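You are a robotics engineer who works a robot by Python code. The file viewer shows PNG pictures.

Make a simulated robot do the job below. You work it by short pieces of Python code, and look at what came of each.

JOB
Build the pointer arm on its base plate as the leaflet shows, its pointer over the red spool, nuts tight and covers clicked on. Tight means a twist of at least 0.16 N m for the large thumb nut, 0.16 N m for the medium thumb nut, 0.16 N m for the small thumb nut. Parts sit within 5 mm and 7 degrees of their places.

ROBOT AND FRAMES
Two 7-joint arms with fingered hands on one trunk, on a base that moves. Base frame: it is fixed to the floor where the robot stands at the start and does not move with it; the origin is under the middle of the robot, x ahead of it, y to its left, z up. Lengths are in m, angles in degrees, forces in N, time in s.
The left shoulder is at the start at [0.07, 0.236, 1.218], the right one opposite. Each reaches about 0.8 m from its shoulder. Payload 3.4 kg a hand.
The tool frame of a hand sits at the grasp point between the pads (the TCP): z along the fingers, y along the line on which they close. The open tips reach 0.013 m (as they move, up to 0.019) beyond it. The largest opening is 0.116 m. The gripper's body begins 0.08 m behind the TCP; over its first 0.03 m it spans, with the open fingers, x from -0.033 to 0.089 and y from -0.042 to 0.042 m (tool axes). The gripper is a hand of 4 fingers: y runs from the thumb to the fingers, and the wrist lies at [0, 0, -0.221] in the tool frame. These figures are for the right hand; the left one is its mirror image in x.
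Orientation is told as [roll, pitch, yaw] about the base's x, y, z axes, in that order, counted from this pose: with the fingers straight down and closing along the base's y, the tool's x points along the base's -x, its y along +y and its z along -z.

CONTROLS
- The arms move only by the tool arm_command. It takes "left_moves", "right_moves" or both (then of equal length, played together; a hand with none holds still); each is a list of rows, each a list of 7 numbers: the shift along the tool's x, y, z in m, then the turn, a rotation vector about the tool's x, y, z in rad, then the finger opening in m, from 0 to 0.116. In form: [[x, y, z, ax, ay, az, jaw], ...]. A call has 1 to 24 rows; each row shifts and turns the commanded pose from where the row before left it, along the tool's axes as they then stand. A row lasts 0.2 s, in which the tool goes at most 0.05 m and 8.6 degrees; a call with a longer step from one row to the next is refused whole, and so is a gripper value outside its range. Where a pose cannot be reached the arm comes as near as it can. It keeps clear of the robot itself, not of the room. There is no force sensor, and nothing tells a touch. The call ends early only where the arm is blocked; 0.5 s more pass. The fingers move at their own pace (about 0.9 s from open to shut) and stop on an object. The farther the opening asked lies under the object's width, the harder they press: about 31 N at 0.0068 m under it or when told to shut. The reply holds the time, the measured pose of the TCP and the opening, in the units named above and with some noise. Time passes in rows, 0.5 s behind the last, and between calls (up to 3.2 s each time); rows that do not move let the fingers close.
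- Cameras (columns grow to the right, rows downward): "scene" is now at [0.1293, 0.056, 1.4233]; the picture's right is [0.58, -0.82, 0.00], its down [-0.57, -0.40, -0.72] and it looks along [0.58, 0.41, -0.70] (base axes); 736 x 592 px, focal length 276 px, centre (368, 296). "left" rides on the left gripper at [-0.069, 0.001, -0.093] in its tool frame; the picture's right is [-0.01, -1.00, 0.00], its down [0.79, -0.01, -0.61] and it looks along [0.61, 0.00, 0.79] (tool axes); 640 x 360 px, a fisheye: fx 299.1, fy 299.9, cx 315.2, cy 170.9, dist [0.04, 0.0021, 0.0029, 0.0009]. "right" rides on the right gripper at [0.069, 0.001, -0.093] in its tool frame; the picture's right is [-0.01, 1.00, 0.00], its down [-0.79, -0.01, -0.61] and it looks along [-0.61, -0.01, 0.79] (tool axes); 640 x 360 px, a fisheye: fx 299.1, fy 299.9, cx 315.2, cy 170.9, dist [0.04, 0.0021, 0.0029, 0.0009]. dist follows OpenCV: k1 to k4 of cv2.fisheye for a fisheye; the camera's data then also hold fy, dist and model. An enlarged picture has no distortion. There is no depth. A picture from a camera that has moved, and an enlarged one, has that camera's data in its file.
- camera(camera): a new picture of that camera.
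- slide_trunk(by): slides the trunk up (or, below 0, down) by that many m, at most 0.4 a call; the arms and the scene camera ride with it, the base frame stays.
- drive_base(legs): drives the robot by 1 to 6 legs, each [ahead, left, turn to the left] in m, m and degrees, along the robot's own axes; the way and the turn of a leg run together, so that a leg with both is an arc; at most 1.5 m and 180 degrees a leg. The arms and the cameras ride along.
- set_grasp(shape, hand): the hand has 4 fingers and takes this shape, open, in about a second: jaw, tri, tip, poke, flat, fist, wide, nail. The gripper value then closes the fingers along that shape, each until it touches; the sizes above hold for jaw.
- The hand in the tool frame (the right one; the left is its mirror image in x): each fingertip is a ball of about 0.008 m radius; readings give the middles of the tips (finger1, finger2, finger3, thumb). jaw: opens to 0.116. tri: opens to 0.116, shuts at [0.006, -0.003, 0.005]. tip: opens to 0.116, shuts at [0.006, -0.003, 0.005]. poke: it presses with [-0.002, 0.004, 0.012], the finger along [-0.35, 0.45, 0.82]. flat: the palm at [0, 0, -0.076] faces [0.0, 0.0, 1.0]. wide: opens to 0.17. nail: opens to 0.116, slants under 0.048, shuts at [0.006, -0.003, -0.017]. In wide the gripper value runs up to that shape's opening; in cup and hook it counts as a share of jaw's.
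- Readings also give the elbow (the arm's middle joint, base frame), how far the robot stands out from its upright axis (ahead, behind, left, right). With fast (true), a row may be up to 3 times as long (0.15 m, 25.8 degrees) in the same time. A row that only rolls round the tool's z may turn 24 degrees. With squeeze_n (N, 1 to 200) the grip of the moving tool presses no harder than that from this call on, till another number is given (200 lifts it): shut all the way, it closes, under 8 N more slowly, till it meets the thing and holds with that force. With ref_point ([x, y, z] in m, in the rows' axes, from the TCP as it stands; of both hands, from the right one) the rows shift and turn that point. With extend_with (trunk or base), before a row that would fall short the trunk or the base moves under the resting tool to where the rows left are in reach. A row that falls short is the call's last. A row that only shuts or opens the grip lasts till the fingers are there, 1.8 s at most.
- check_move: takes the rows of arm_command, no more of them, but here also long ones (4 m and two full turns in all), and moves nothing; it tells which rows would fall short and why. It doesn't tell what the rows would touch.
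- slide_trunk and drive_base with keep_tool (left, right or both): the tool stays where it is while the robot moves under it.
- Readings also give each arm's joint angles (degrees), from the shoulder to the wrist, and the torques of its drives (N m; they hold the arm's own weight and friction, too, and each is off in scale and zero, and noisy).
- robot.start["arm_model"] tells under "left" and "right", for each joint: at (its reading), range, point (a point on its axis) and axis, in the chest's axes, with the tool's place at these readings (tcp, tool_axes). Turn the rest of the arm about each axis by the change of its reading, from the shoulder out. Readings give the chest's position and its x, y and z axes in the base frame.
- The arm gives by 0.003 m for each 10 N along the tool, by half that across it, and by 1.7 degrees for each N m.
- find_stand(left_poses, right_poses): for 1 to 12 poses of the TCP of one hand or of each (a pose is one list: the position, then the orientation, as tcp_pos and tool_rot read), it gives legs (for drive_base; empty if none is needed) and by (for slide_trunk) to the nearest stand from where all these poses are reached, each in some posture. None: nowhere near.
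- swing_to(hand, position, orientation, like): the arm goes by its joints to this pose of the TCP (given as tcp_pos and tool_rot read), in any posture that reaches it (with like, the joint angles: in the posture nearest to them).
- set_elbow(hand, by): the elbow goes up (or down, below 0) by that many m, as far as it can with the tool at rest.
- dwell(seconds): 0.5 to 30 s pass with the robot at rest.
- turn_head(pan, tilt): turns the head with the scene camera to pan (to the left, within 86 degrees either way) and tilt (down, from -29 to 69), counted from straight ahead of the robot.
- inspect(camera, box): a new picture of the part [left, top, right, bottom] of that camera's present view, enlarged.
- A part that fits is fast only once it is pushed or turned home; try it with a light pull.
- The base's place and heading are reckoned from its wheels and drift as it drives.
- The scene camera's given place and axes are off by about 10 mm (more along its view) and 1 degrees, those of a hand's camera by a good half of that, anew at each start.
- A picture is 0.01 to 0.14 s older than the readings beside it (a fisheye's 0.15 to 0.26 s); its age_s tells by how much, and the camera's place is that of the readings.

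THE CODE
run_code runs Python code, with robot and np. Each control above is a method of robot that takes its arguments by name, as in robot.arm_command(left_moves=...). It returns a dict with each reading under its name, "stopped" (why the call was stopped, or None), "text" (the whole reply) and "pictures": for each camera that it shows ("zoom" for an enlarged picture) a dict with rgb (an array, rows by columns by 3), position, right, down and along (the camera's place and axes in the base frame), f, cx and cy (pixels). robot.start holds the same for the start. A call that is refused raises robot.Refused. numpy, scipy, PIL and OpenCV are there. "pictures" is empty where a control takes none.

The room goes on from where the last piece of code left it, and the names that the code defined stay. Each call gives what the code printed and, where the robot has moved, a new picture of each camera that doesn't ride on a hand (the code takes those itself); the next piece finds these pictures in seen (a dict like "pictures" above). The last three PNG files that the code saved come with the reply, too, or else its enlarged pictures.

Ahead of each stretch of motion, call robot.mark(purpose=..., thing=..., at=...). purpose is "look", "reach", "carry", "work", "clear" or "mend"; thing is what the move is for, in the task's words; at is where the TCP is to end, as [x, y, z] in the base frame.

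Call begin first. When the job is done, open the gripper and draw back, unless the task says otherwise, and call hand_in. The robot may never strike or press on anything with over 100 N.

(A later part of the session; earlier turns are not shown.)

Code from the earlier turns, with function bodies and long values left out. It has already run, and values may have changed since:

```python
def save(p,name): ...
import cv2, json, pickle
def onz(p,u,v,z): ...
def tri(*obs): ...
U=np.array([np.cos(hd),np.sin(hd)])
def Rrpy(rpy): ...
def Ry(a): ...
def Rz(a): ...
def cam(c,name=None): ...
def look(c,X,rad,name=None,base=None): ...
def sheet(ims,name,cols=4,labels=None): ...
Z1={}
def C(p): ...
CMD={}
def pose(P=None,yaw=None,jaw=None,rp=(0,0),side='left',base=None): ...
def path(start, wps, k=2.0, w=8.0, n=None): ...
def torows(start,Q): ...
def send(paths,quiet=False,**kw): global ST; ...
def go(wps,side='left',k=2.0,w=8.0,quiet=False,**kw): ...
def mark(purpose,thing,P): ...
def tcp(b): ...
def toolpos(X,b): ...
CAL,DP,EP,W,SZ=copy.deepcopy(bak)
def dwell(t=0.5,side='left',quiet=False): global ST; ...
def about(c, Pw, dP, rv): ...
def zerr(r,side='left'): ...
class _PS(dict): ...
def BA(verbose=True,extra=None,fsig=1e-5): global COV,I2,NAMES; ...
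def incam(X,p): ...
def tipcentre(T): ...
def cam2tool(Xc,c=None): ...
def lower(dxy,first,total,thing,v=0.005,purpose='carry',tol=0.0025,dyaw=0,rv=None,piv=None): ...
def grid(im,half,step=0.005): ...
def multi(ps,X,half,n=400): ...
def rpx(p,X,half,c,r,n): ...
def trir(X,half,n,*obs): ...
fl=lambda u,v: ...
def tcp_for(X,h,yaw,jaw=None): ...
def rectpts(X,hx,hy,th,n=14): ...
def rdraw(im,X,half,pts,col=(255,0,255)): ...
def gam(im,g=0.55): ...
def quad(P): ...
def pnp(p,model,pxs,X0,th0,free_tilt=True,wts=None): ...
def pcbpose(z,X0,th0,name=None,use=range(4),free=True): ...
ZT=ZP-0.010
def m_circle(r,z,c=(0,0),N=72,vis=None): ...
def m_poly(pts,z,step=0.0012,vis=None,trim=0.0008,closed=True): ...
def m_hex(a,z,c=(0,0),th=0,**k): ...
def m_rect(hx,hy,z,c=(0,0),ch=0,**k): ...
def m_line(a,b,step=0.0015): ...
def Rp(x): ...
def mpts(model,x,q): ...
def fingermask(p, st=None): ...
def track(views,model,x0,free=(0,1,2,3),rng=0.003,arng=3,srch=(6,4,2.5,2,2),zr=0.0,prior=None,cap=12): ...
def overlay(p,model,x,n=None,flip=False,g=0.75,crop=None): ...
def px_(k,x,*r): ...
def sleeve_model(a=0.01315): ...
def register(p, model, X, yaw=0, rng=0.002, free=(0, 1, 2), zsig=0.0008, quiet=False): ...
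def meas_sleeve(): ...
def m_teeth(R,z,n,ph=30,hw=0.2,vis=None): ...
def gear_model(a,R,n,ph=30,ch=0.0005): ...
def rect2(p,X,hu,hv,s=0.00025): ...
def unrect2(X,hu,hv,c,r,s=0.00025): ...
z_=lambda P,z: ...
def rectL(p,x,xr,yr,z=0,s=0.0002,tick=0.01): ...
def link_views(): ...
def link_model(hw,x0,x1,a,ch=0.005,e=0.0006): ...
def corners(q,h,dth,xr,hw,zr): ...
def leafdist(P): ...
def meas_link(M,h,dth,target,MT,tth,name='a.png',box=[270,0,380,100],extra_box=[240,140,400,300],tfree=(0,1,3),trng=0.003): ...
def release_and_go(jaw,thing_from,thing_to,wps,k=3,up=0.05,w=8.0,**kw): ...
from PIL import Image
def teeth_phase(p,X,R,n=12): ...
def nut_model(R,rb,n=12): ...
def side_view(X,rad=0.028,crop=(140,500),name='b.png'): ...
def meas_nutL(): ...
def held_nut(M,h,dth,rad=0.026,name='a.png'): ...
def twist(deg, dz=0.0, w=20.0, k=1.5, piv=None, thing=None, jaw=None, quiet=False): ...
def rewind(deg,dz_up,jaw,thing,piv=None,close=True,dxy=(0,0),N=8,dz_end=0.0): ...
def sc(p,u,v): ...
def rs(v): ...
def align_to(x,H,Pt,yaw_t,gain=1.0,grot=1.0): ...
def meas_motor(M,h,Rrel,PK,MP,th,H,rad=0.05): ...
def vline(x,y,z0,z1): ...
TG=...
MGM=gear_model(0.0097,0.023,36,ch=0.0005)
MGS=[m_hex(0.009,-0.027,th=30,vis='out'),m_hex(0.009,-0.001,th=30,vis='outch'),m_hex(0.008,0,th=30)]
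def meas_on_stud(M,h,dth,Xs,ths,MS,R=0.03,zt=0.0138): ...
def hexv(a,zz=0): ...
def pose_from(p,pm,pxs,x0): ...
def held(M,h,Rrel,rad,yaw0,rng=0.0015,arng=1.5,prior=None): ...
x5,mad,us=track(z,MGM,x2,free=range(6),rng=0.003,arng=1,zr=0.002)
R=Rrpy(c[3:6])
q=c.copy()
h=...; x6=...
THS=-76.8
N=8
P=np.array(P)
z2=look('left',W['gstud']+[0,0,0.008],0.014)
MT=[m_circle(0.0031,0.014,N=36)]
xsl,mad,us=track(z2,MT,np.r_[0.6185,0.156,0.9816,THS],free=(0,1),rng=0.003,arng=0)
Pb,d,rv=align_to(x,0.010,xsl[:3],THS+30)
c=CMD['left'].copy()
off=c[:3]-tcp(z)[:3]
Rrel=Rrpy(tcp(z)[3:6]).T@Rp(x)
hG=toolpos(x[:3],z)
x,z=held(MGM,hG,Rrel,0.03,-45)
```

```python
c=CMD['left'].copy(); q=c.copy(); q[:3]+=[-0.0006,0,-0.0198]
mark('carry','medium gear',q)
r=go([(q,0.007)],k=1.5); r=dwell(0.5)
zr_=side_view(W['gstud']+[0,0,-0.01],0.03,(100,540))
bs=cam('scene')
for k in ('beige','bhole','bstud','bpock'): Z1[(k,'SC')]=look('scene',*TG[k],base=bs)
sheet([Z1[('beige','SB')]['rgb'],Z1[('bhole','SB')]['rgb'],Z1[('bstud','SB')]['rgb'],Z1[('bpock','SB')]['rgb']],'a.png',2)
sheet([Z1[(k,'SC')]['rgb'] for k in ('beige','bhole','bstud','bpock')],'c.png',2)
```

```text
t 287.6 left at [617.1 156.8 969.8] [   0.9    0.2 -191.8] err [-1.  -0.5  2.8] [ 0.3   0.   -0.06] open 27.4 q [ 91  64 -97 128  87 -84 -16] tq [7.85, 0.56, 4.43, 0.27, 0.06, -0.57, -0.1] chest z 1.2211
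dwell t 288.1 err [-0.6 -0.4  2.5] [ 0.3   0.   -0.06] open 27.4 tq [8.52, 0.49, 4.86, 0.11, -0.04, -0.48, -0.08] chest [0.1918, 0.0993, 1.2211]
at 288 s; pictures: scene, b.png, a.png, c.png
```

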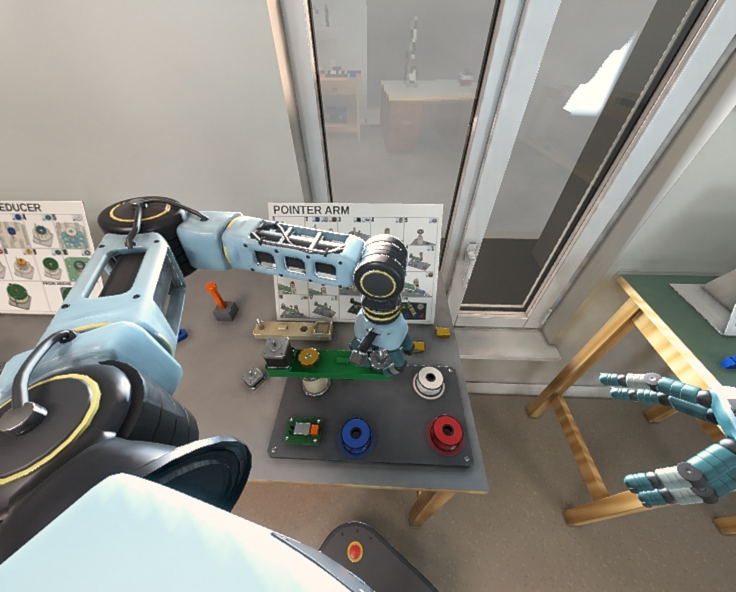

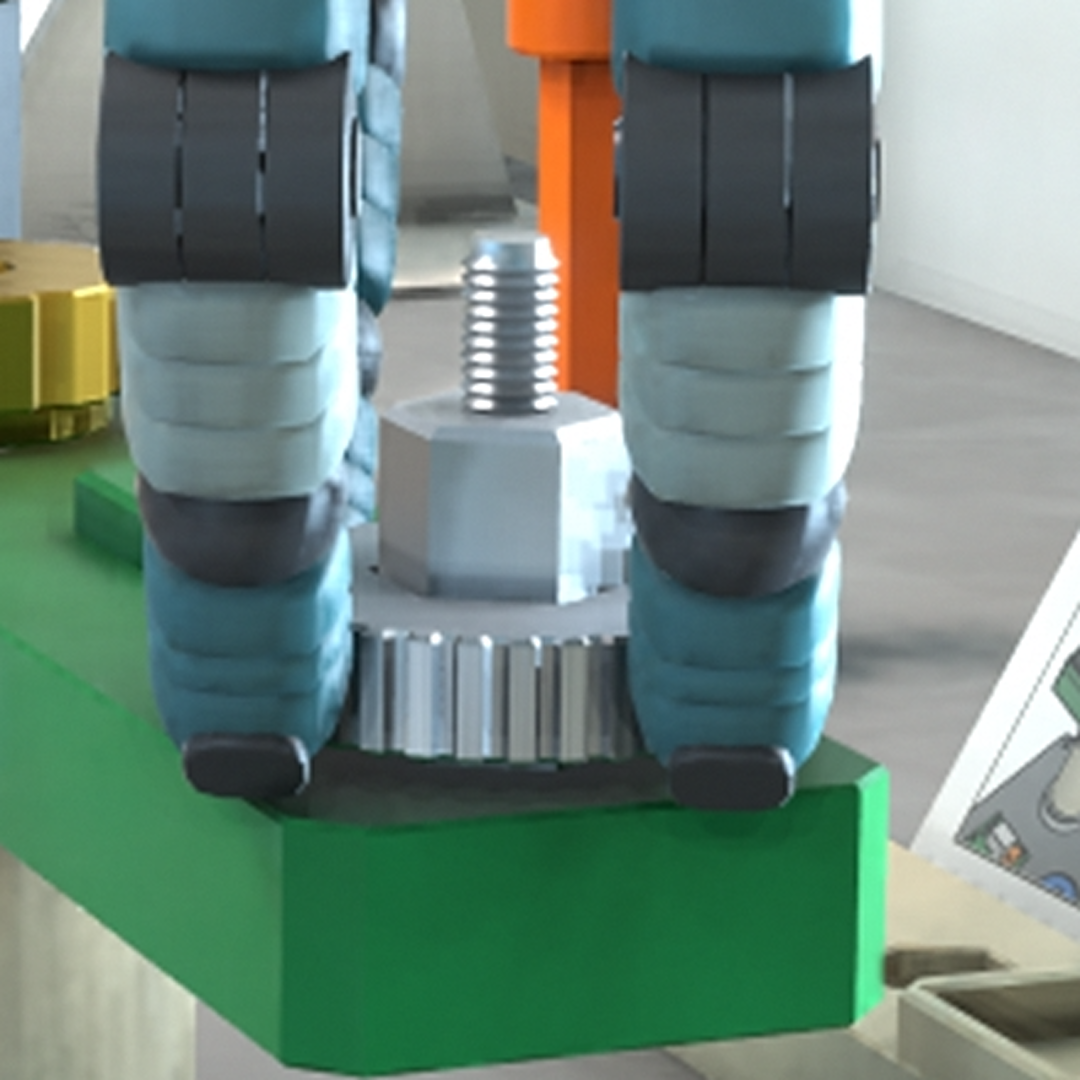

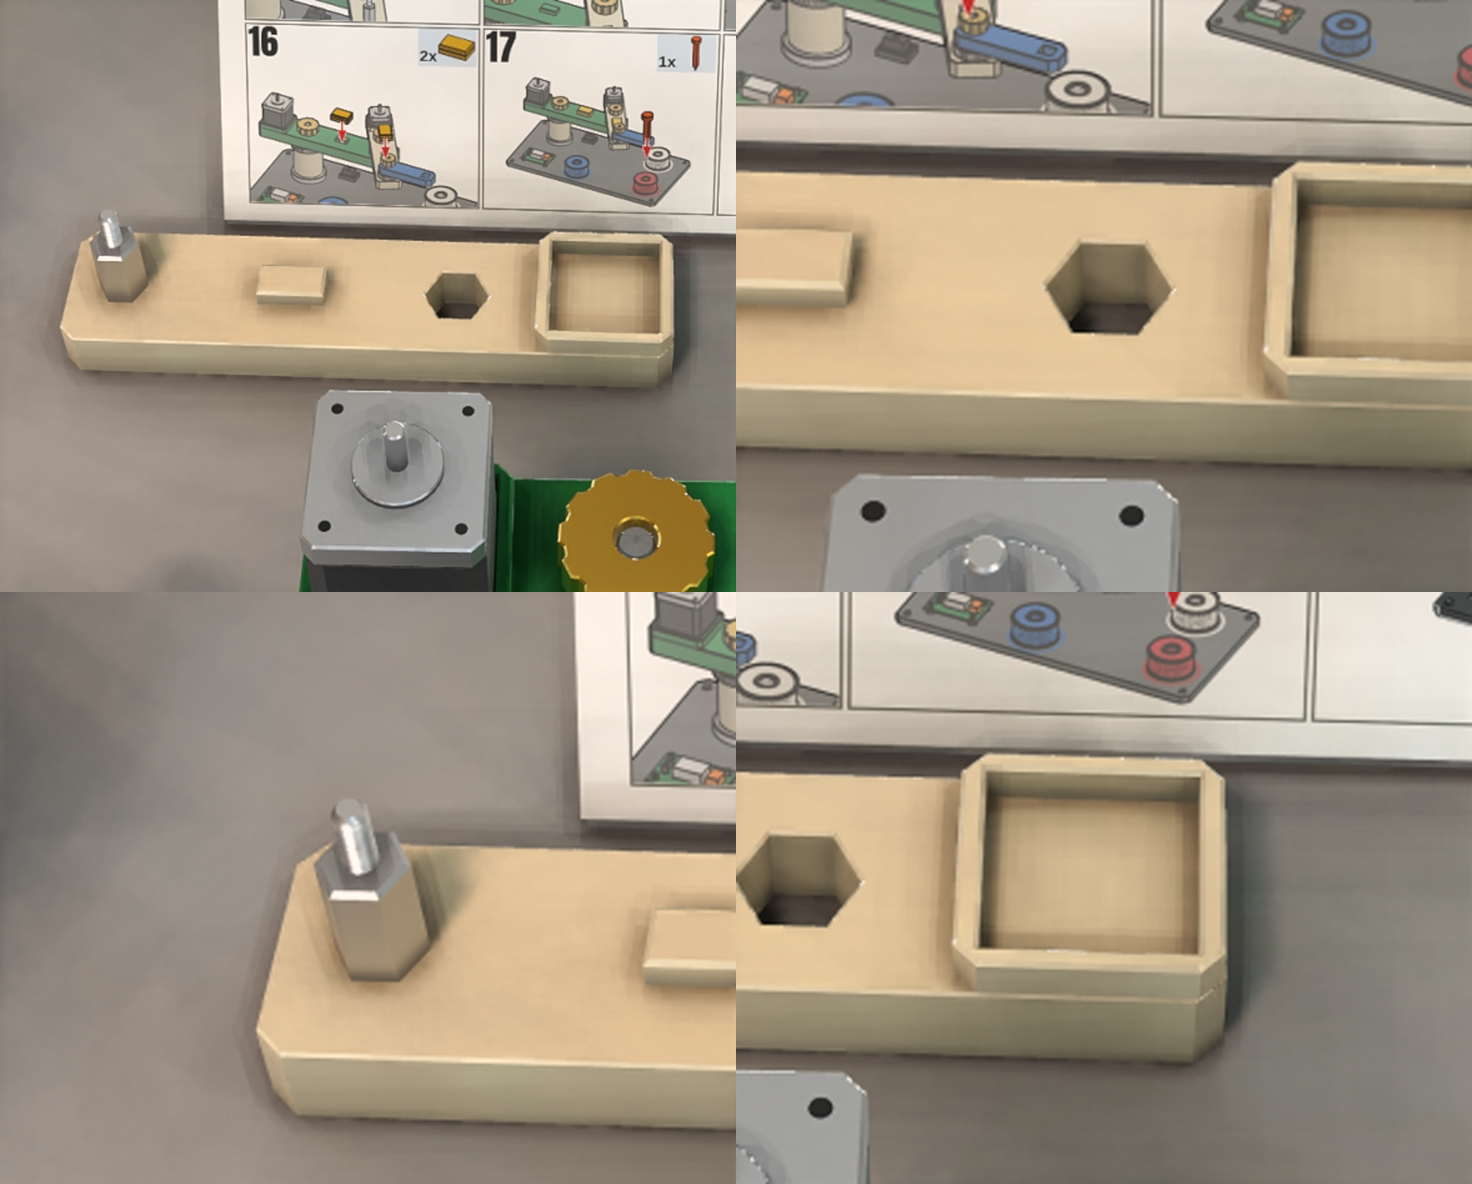

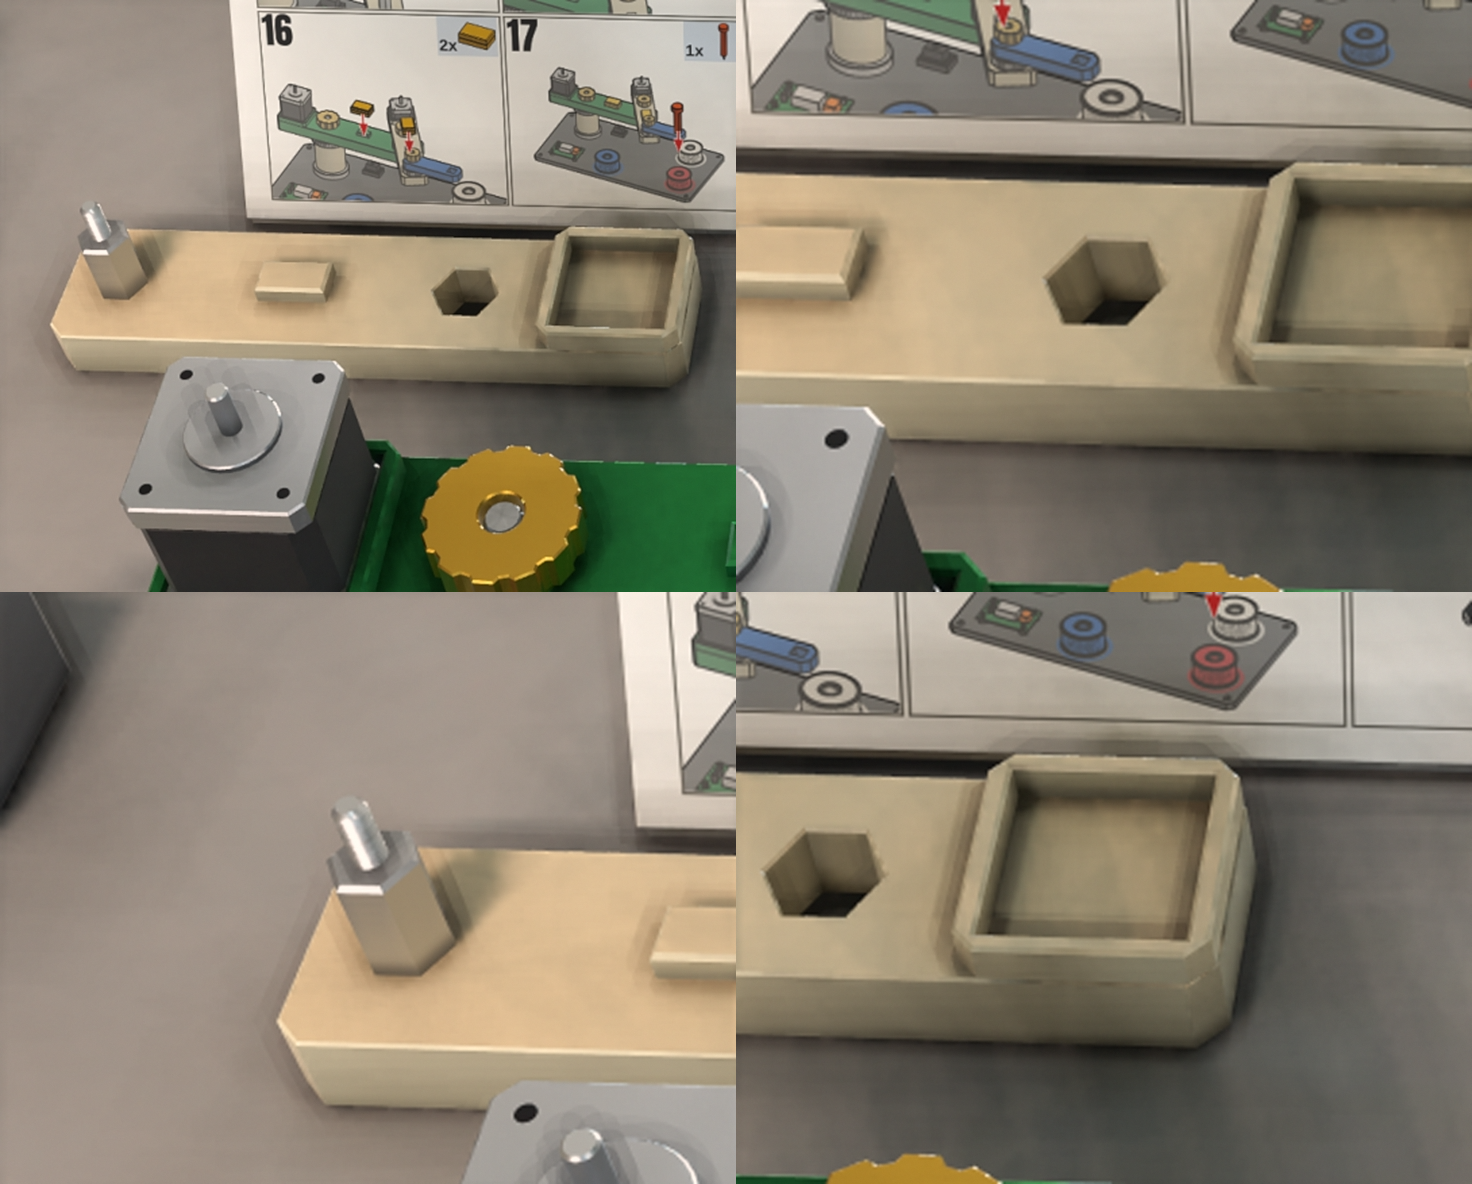

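```python
def T2(k,a,b): return tri((C(Z1[(k,'SB')]),*a),(C(Z1[(k,'SC')]),*b))
hb=[(1043-736,289),(1082-736,241),(1148-736,242),(1175-736,291),(1139-736,335),(1071-736,334)]
hc=[(1045-736,278),(1088-736,237),(1150-736,238),(1167-736,281),(1126-736,325),(1061-736,323)]
H=np.array([T2('bhole',a,b)[0] for a,b in zip(hb,hc)]); print(np.round(H*1000,1),H.mean(0))
ZB=ZT+0.018
X0=np.r_[onz(C(Z1[('bhole','SB')]),1109-736,288,ZB),103]
def bl(p,u,v,z): X=onz(C(p),u,v,z); return np.round(Rz(np.radians(103)).T@(X-X0[:3])*1000,1)
p=Z1[('bstud','SB')]; print('corners',bl(p,282,1052-592,ZB),bl(p,257,1027-592,ZB),bl(p,298,862-592,ZB),bl(p,297,1113-592,ZT),bl(p,730,1063-592,ZB),bl(p,730,853-592,ZB),'leaflet',bl(p,583,826-592,ZT))
print('stud base',bl(p,351,981-592,ZB),bl(p,399,981-592,ZB),bl(p,430,943-592,ZB)); print('stud top',T2('bstud',(333,899-592),(339,891-592)),T2('bstud',(348,811-592),(349,808-592)))
p=Z1[('bpock','SB')]; zz=ZB+0.008; print('pocket outer',[bl(p,u-736,v-592,zz) for u,v in ((981,755),(1203,760),(1224,777),(1225,951),(1201,968),(971,963),(952,942))],'inner',[bl(p,u-736,v-592,zz) for u,v in ((985,769),(1202,774),(1199,955),(978,950))],'bottom',bl(p,1190-736,1061-592,ZT))
p=Z1[('bhole','SB')]; print('hex',[bl(p,u,v,ZB) for u,v in hb],'boss',bl(p,853-736,232,ZB+0.005),bl(p,848-736,289,ZB+0.005),bl(p,848-736,305,ZB))
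print('leaflet lower edge',T2('bstud',(583,820-592),(636,826-592)))
print(X0)
```

```text
[[715.1 393.9 862.4]
 [725.4 390.3 863.1]
 [727.5 379.3 863.8]
 [718.4 371.8 865. ]
 [708.8 375.2 863.9]
 [706.  386.1 864.2]] [0.7169 0.3828 0.8637]
corners [122.7  21.    0. ] [127.8  16.3   0. ] [127.8 -17.6   0. ] [123.3  20.7 -18. ] [49.1 20.5  0. ] [ 54.3 -22.1   0. ] leaflet [ 84.4 -40.9 -18. ]
stud base [114.    6.6   0. ] [106.1   6.3   0. ] [102.3  -1.6   0. ]
stud top (array([0.6849, 0.4928, 0.8861]), [0.0006, 0.0006]) (array([0.6935, 0.4919, 0.8986]), [0.0004, 0.0004])
pocket outer [array([-29.6, -20.9,   8. ]), array([-66.8, -21.2,   8. ]), array([-70.3, -17.7,   8. ]), array([-70.4,  17.2,   8. ]), array([-66.5,  20.7,   8. ]), array([-29.6,  21. ,   8. ]), array([-26.4,  17.1,   8. ])] inner [array([-30.4, -18. ,   8. ]), array([-66.7, -18.2,   8. ]), array([-66.2,  18.2,   8. ]), array([-30.6,  18.5,   8. ])] bottom [-65.6  21.  -18. ]
hex [array([10.9,  0.6,  0. ]), array([ 5.2, -9.4,  0. ]), array([-5.9, -9.6,  0. ]), array([-11. ,   0.2,   0. ]), array([-5.6,  9.2,  0. ]), array([5.6, 9.4, 0. ])] boss [43.  -6.2  5. ] [42.5  5.4  5. ] [43.  5.  0.]
leaflet lower edge (array([0.7341, 0.4727, 0.8527]), [0.0006, 0.0006])
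[  0.7137   0.3819   0.8673 103.    ]
at 288 s; pictures: none, as the robot has not moved
```

```python
THB=103.0; exB=np.array([np.cos(np.radians(THB)),np.sin(np.radians(THB)),0])
W['bhole']=np.array([0.7135,0.3819,ZT+0.018])
c=CMD['left'].copy(); c[6]=0.042
qh=pose(W['bhole']+0.022*exB+[0,0,0.035],-257,0.048)
w1=pose(c[:3]+[0,0,0.055],-195,0.046); w2=pose([0.675,0.27,1.03],-228,0.048); w3=pose(qh[:3]+[-0.004,-0.012,0.04],-257,0.048)
wps=[(w1,0.025),(w2,0.045),(w3,0.045),(qh,0.022)]
pth=path(c,wps,2.5); print(len(pth)); rr=robot.check_move(left_moves=torows(c,pth)); print(rr['text']); print(np.round(pth[:,[0,1,2,5]]*[1000,1000,1000,1]))
if 'every row is in reach' in rr['text']:
    r=release_and_go(0.042,'medium gear','beige link',wps,k=2.5,squeeze_n=200); r=dwell(0.5)
    zr_=side_view(W['gstud']+[0,0,-0.01],0.03,(100,540))
    z=look('left',W['bhole']+0.015*exB,0.075,'a.png')
```

```text
15
every row is in reach
left fingertips at the last pose, as now bent (base frame): [[0.683, 0.413, 0.9], [0.69, 0.375, 0.9], [0.732, 0.385, 0.9], [0.722, 0.421, 0.9]]
[[ 618.  157.  972. -192.]
 [ 618.  157.  986. -193.]
 [ 619.  160. 1006. -195.]
 [ 626.  172. 1020. -199.]
 [ 637.  194. 1025. -206.]
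 [ 650.  220. 1026. -213.]
 [ 663.  246. 1028. -221.]
 [ 674.  274. 1021. -229.]
 [ 683.  304. 1005. -236.]
 [ 691.  336.  982. -244.]
 [ 699.  366.  959. -251.]
 [ 704.  388.  938. -255.]
 [ 707.  399.  918. -257.]
 [ 708.  402.  906. -257.]
 [ 709.  403.  902. -257.]]
t 293.4 left at [707.8 403.8 904.4] [   0.     0.5 -256.9] err [-0.8  0.4  2.1] [0.   0.5  0.06] open 47.4 q [  80   93  -97  107   86  -73 -132] tq [5.79, 1.68, 5.46, -0.02, 0.02, -0.04, -0.11] chest z 1.2211
dwell t 293.9 err [-0.4  0.5  1.9] [0.   0.5  0.06] open 47.4 tq [5.72, 2.22, 5.52, 0.25, -0.05, -0.06, -0.04] chest [0.1926, 0.1003, 1.2211]
at 294 s; pictures: scene, b.png, a.png
```

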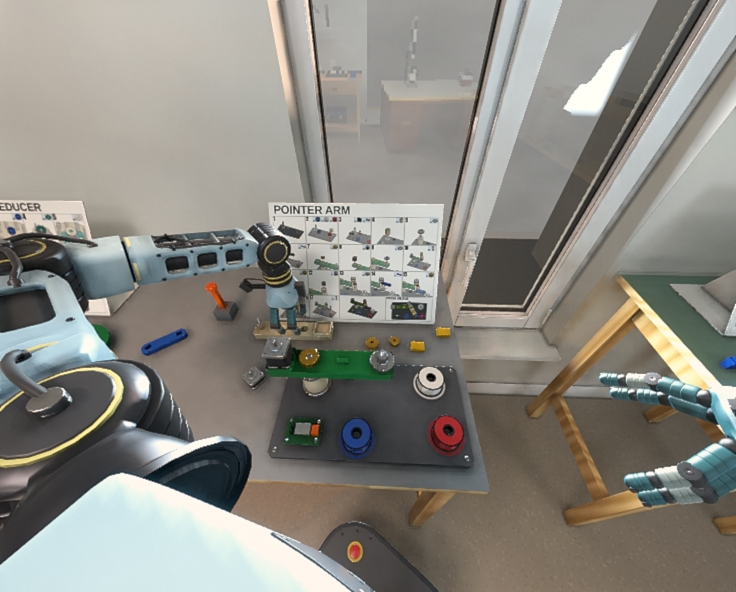

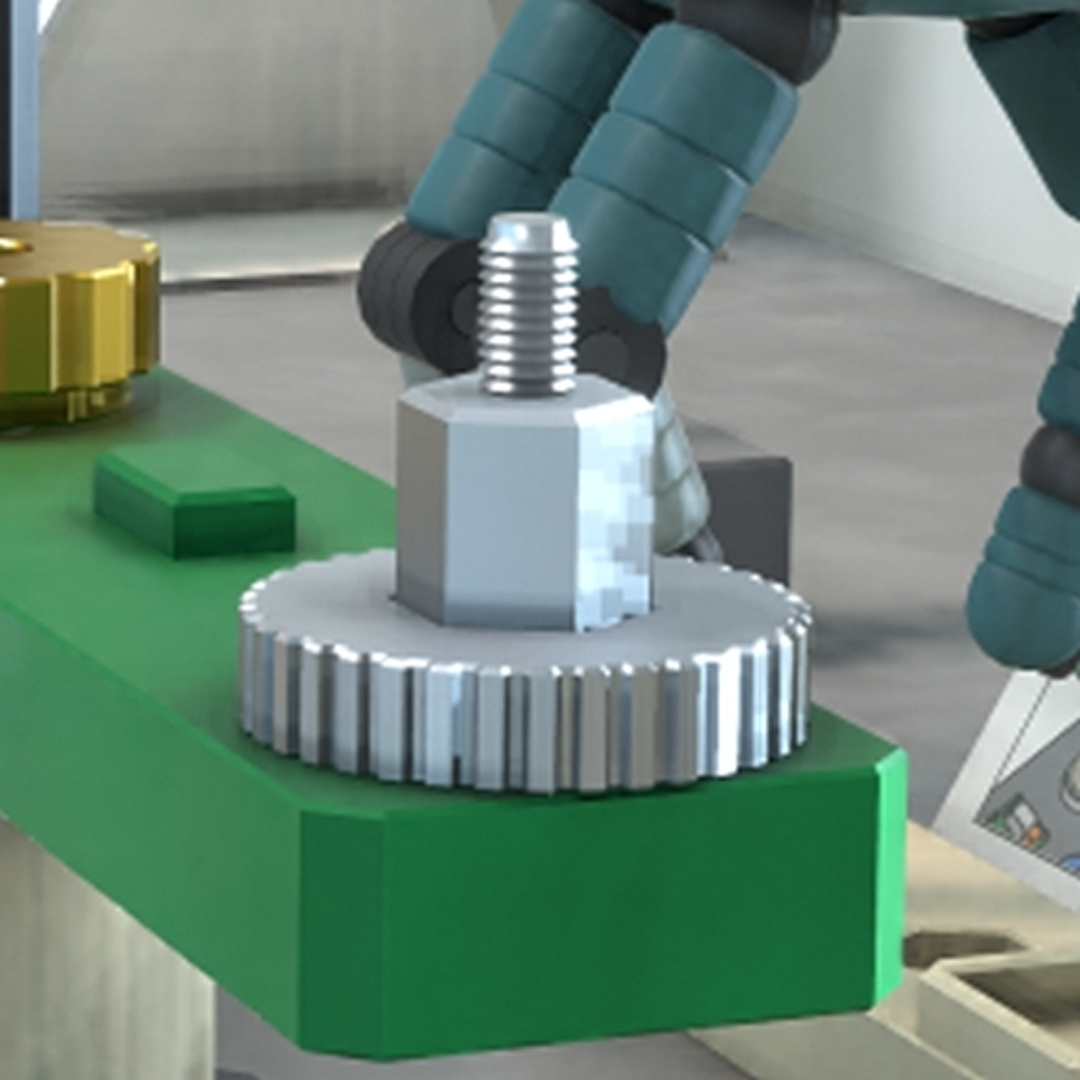

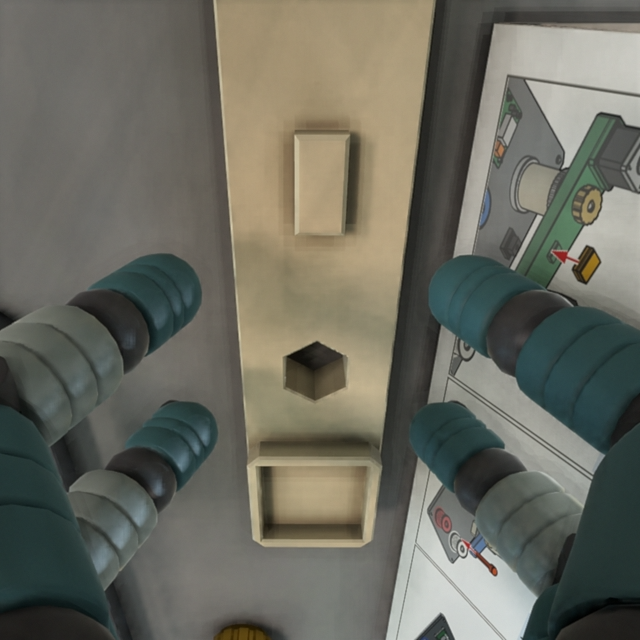

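```python
def beige_model(hw=0.0215,xb=0.054,xp=-0.0485,a=0.0093):
    e=0.0006
    return [m_line([-0.025,s*(hw-0.0002),-0.0003],[0.085,s*(hw-0.0002),-0.0003],0.003) for s in(-1,1)]+[m_hex(a+e,0,th=30),m_rect(0.011,0.006,0.0,c=(xb,0),vis='out'),m_rect(0.010,0.005,0.005,c=(xb,0)),
            m_rect(0.018,0.018,0.0074,c=(xp,0),vis='inch'),m_rect(hw-e,hw-e,0.008,c=(xp,0),ch=0.0036)]
MB=beige_model()
xb,mad,us=track(z,MB,np.r_[W['bhole'],103],free=(0,1,3),rng=0.003,arng=1); px_('beige',xb,mad,us)
xb2,mad,us=track(z,MB,xb[:4],free=(0,1,2,3),rng=0,arng=0); px_('beige',xb2,mad,us); print(toolpos(xb2[:3],z)*1000,xb2[3]-tcp(z)[5])
im=rectL(z,xb2,(-0.075,0.085),(-0.045,0.03),0,0.00012); Image.fromarray(im).save('b.png')
Image.fromarray(cv2.resize(overlay(z,MB,xb2),(1100,1100),interpolation=cv2.INTER_CUBIC)).save('a.png')
```

```text
beige [713.75 379.93 867.28] yaw 103.03 tilt [0. 0.] 0.33 0.77
beige [713.71 380.25 867.66] yaw 103.06 tilt [0. 0.] 0.32 0.78
[22.1541 -0.4716 36.8858] 360.0347194341494
at 294 s; pictures: b.png, a.png
```

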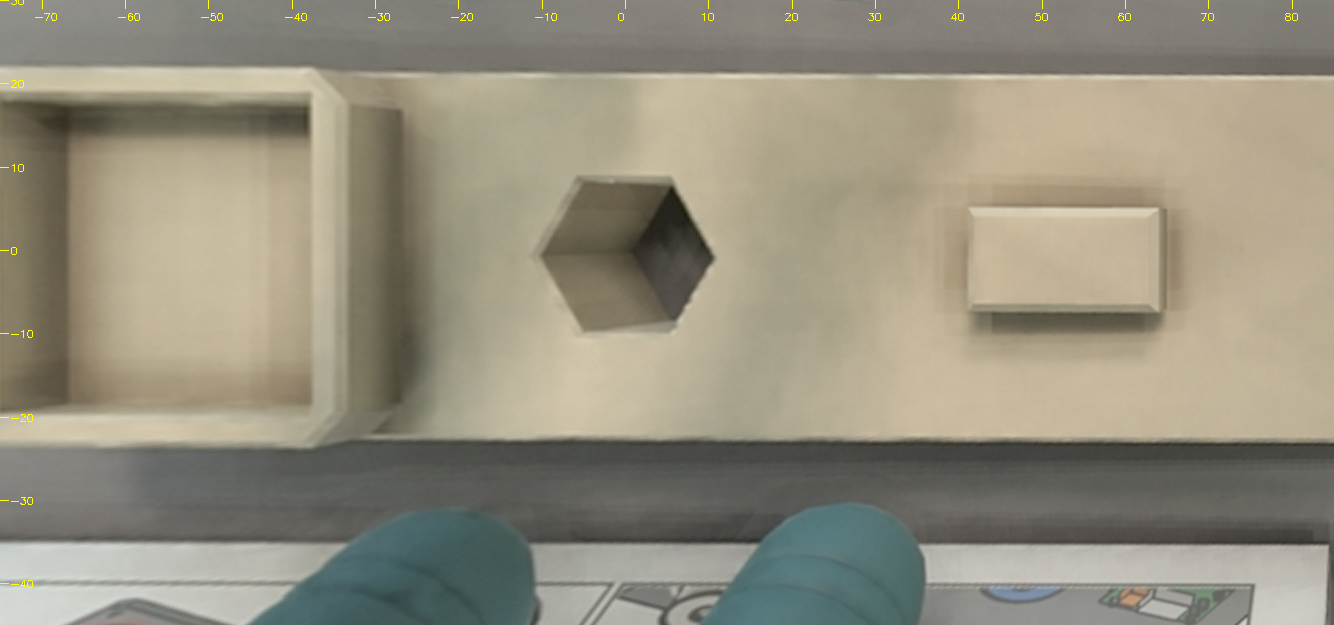

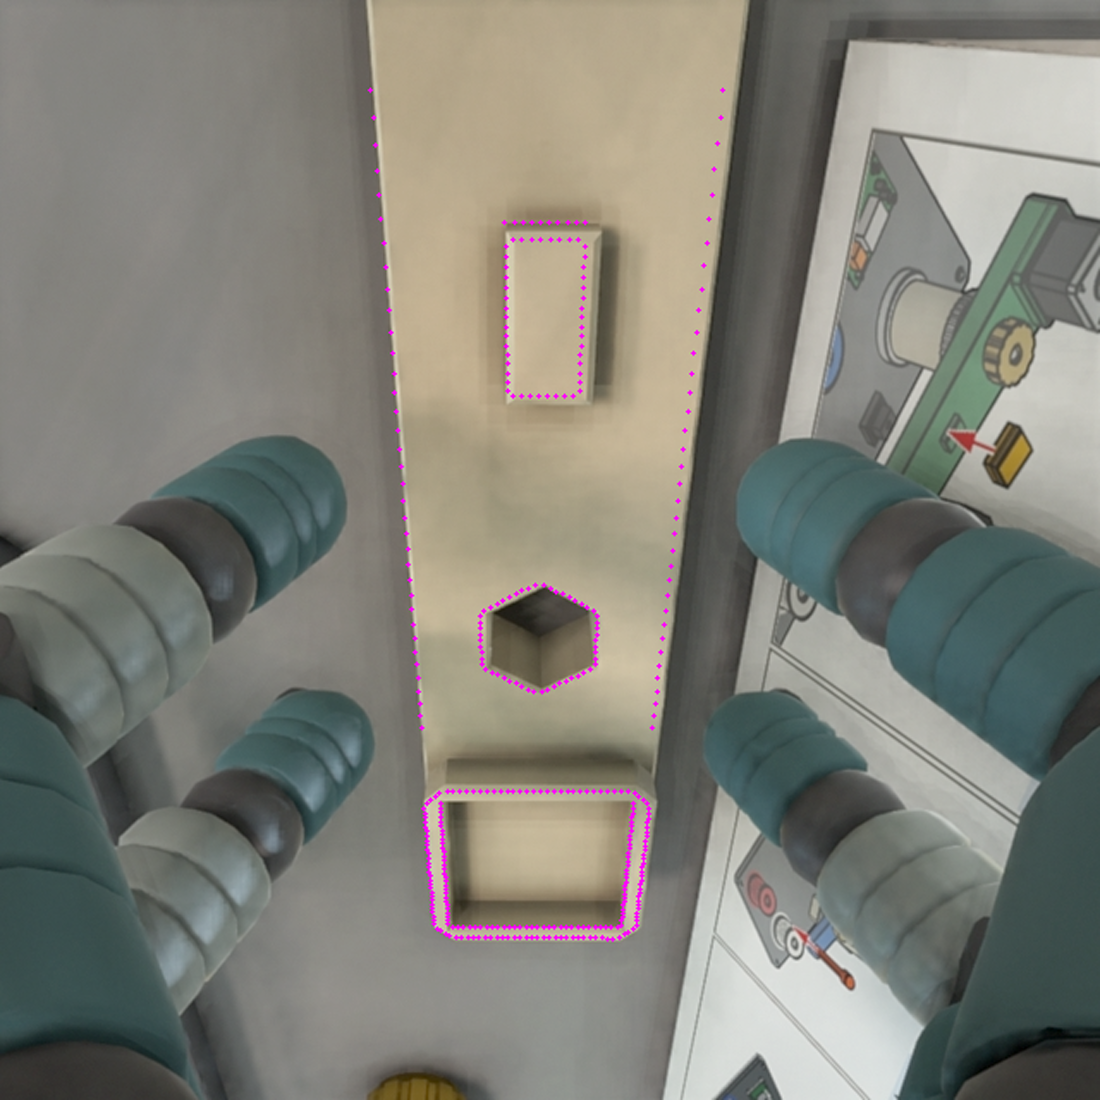

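```python
MB=beige_model(0.022,0.054,-0.0488,0.0091)
xb2,mad,us=track(z,MB,xb2[:4]+np.r_[0.0006*U[:2],0,0],free=(0,1,2,3),rng=0,arng=0,srch=(3,2,2,2)); px_('beige',xb2,mad,us); h=toolpos(xb2[:3],z); print(h*1000,xb2[3]-tcp(z)[5])
c=CMD['left'].copy(); R=Rrpy(c[3:6])
q=c.copy(); q[:3]=c[:3]+R@np.array([0,h[1]*0.8,h[2]-0.0135]); q[4]=-0.3; q[6]=0.0495
mark('reach','beige link',q[:3]-[0,0,0.013])
r=go([(q,0.012)],k=1.5); r=dwell(0.5)
z=look('left',xb2[:3]+0.015*exB,0.07)
xb3,mad,us=track(z,MB,xb2[:4],free=(0,1,2,3),rng=0.002,arng=0.5,zr=0.001); px_('beige',xb3,mad,us); h=toolpos(xb3[:3],z); print(h*1000,xb3[3]-tcp(z)[5])
Image.fromarray(cv2.resize(overlay(z,MB,xb3),(1100,1100),interpolation=cv2.INTER_CUBIC)).save('a.png')
zr_=side_view(np.r_[xb3[:2]+0.03*U[:2],0.895],0.06,(100,540))
```

```text
beige [714.59 380.02 867.18] yaw 102.68 tilt [0. 0.] 0.44 0.97
[22.5767 -1.2797 37.3596] 359.6500649248702
t 295.1 left at [710.  402.3 880.1] [   0.4   -0.2 -257. ] err [ 0.4 -1.3  1.7] [ 0.4   0.1  -0.04] open 48.5 q [  78   90  -99  104   85  -70 -132] tq [5.47, 2.13, 5.29, 0.59, -0.13, -0.01, -0.05] chest z 1.2211
dwell t 295.6 err [ 0.2 -1.4  1.5] [ 0.4   0.1  -0.04] open 48.5 tq [6.39, 2.58, 5.41, 0.39, -0.03, -0.08, -0.07] chest [0.1927, 0.1003, 1.2211]
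beige [715.11 379.24 866.66] yaw 102.72 tilt [0. 0.] 0.39 0.92
[22.4587 -0.1831 13.1382] 359.64979470570677
at 296 s; pictures: scene, a.png, b.png
```

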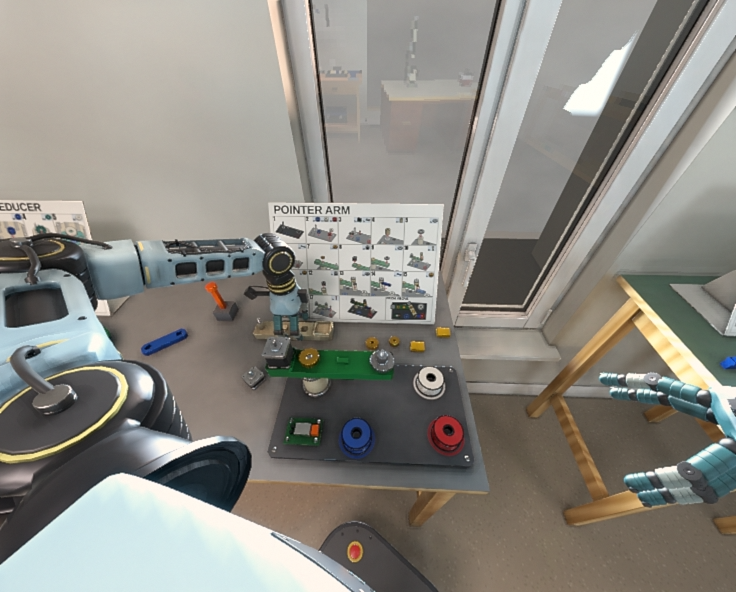

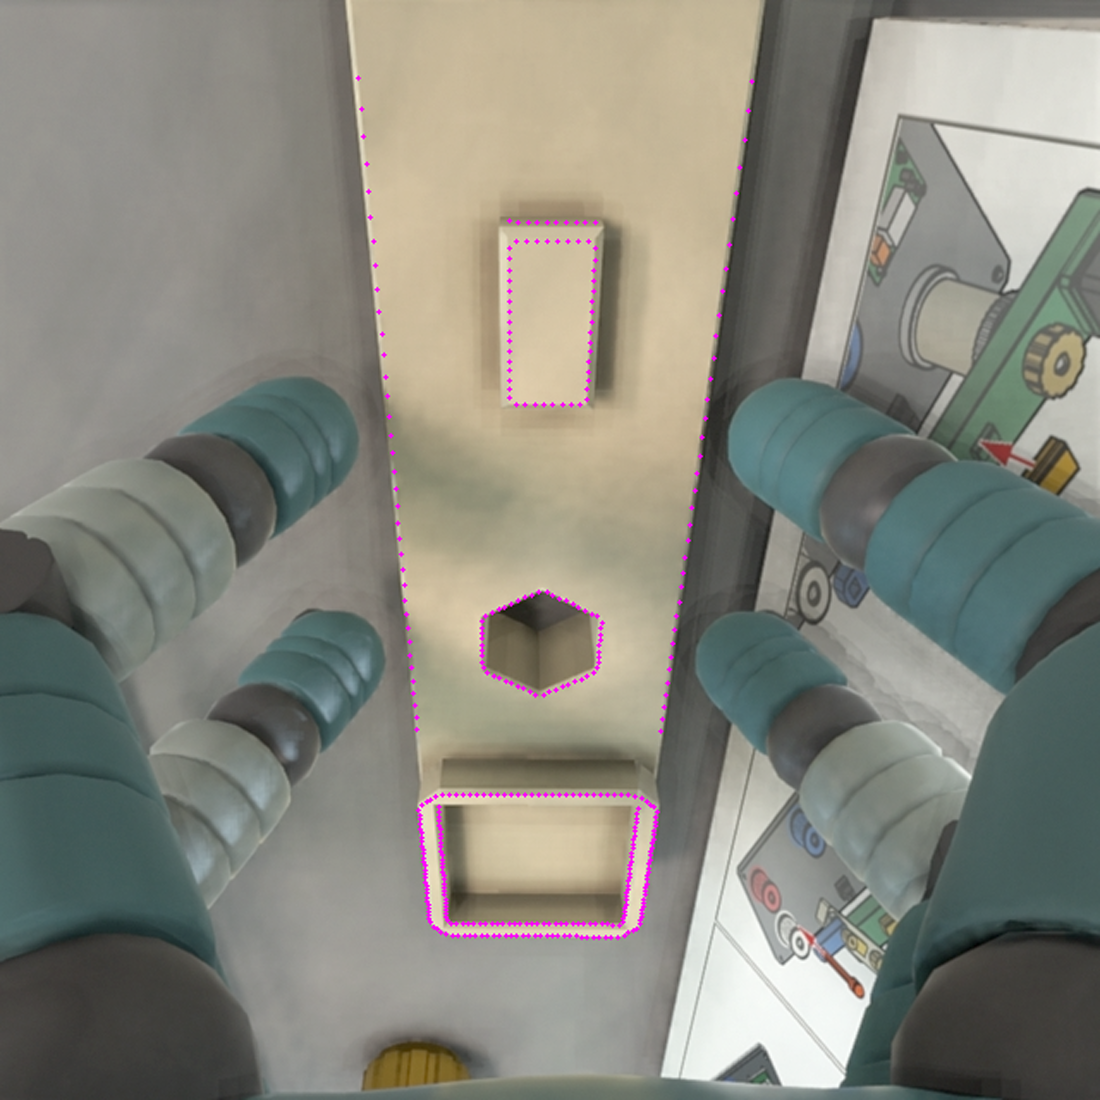

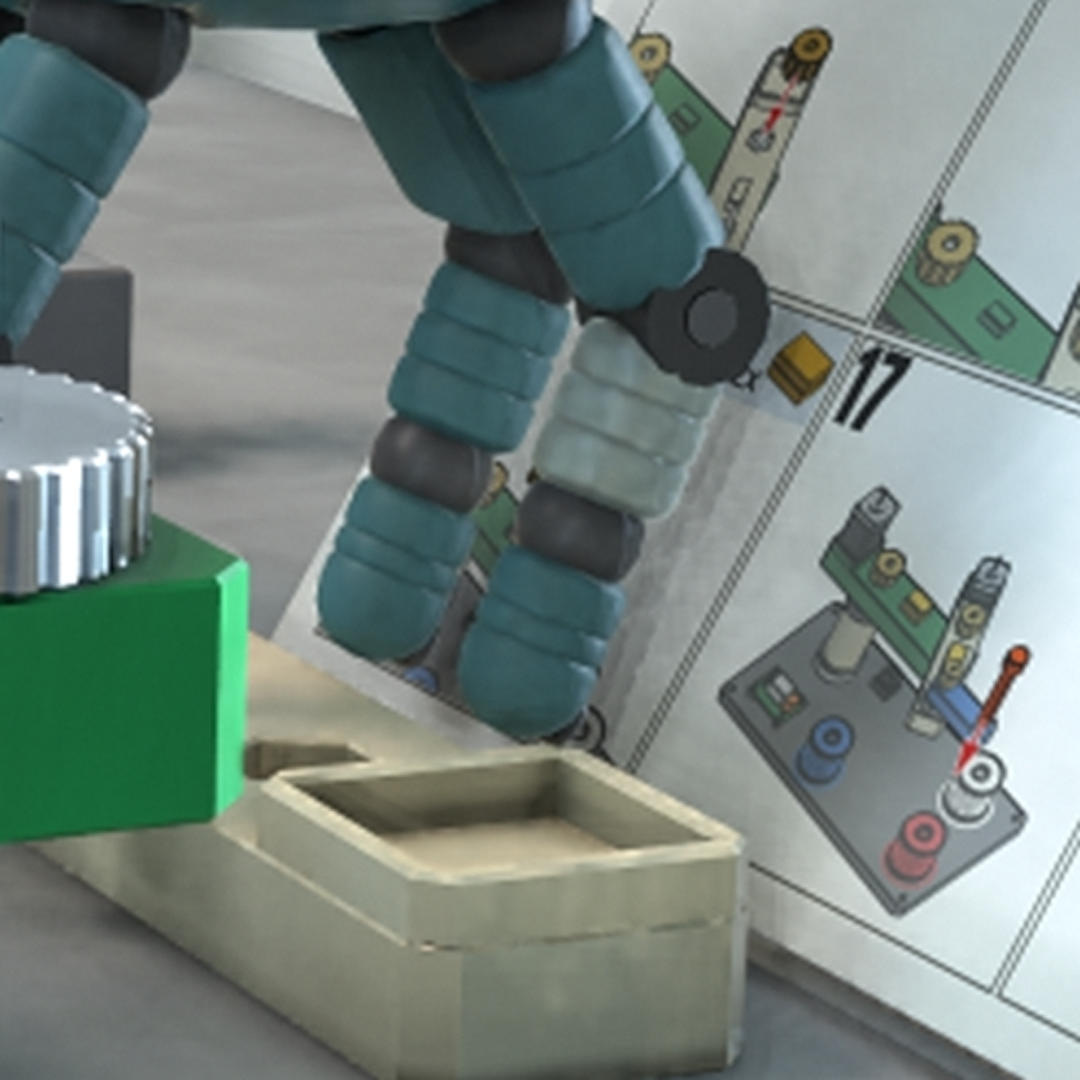

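```python
c=CMD['left'].copy(); R=Rrpy(c[3:6])
q=c.copy(); q[2]-=0.0142; q[5]-=0.3
P=path(c,[(q,0.007)],k=1.5); q2=q.copy(); q2[6]=0
mark('reach','beige link',q)
r=send({'left':np.vstack([P,[q,q2,q2]])},squeeze_n=25); r=dwell(0.5)
z=look('left',xb3[:3]+0.015*exB,0.065)
xb4,mad,us=track(z,MB,xb3[:4],free=range(6),rng=0.002,arng=0.5,zr=0.001,prior=[0.003,0.003,0.002,1,1,1]); px_('beige',xb4,mad,us); hB=toolpos(xb4[:3],z); dB=xb4[3]-tcp(z)[5]; print(hB*1000,dB,r['left_fingertips'])
Image.fromarray(cv2.resize(overlay(z,MB,xb4),(1100,1100),interpolation=cv2.INTER_CUBIC)).save('a.png')
bs=cam('scene'); br=cam('right'); Xs=np.array([0.618,0.157,0.9817])
zst=look('scene',Xs-[0,0,0.008],0.03,base=bs); zsr=look('right',Xs-[0,0,0.008],0.03,base=br)
MGS2=[m_hex(0.009,-0.001,th=30,vis='outch'),m_hex(0.008,0,th=30),m_circle(0.0031,0.014,N=24),m_circle(0.0228,-0.0173,N=60)]
xs,mad,us=track(zst,MGS2,np.r_[Xs,-76.5],free=(0,1,3),rng=0.002,arng=1); px_('stud scene',xs,mad,us)
xs2,mad,us=track(zsr,MGS2,xs[:4],free=(0,2),rng=0.002,arng=0,zr=0.001); px_('stud right',xs2,mad,us)
sheet([overlay(zst,MGS2,xs,crop=1.2,n=600),overlay(zsr,MGS2,xs2,crop=1.2,n=600,flip=True)],'b.png',2)
```

```text
t 297.8 left at [711.3 401.3 864.1] [   0.2    0.  -257.3] err [ 1.7 -2.3 -0.1] [ 0.2   0.3  -0.04] open 39.4 q [  76   89 -100  103   84  -67 -132] tq [5.86, 3.31, 5.35, 0.08, 0.05, 0.01, -0.13] chest z 1.2211
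dwell t 298.3 err [ 1.7 -2.3 -0.1] [ 0.2   0.3  -0.04] open 39.4 tq [6.28, 3.28, 5.38, 0.23, -0.1, -0.07, -0.04] chest [0.1928, 0.1003, 1.2211]
beige [716.35 380.27 867.9 ] yaw 102.82 tilt [0.59 0.  ] 0.32 0.92
[21.5621  0.4901 -2.0803] 360.1449556068935 [[-0.0184, 0.0268, 0.0052], [0.0192, 0.0268, 0.0051], [0.0187, -0.0261, 0.0039], [-0.0185, -0.0255, 0.0043]]
stud scene [619.28 156.5  981.7 ] yaw -76.51 tilt [0. 0.] 0.46 0.87
stud right [620.87 165.07 980.67] yaw -76.51 tilt [0. 0.] 0.77 0.69
at 298 s; pictures: scene, a.png, b.png
```

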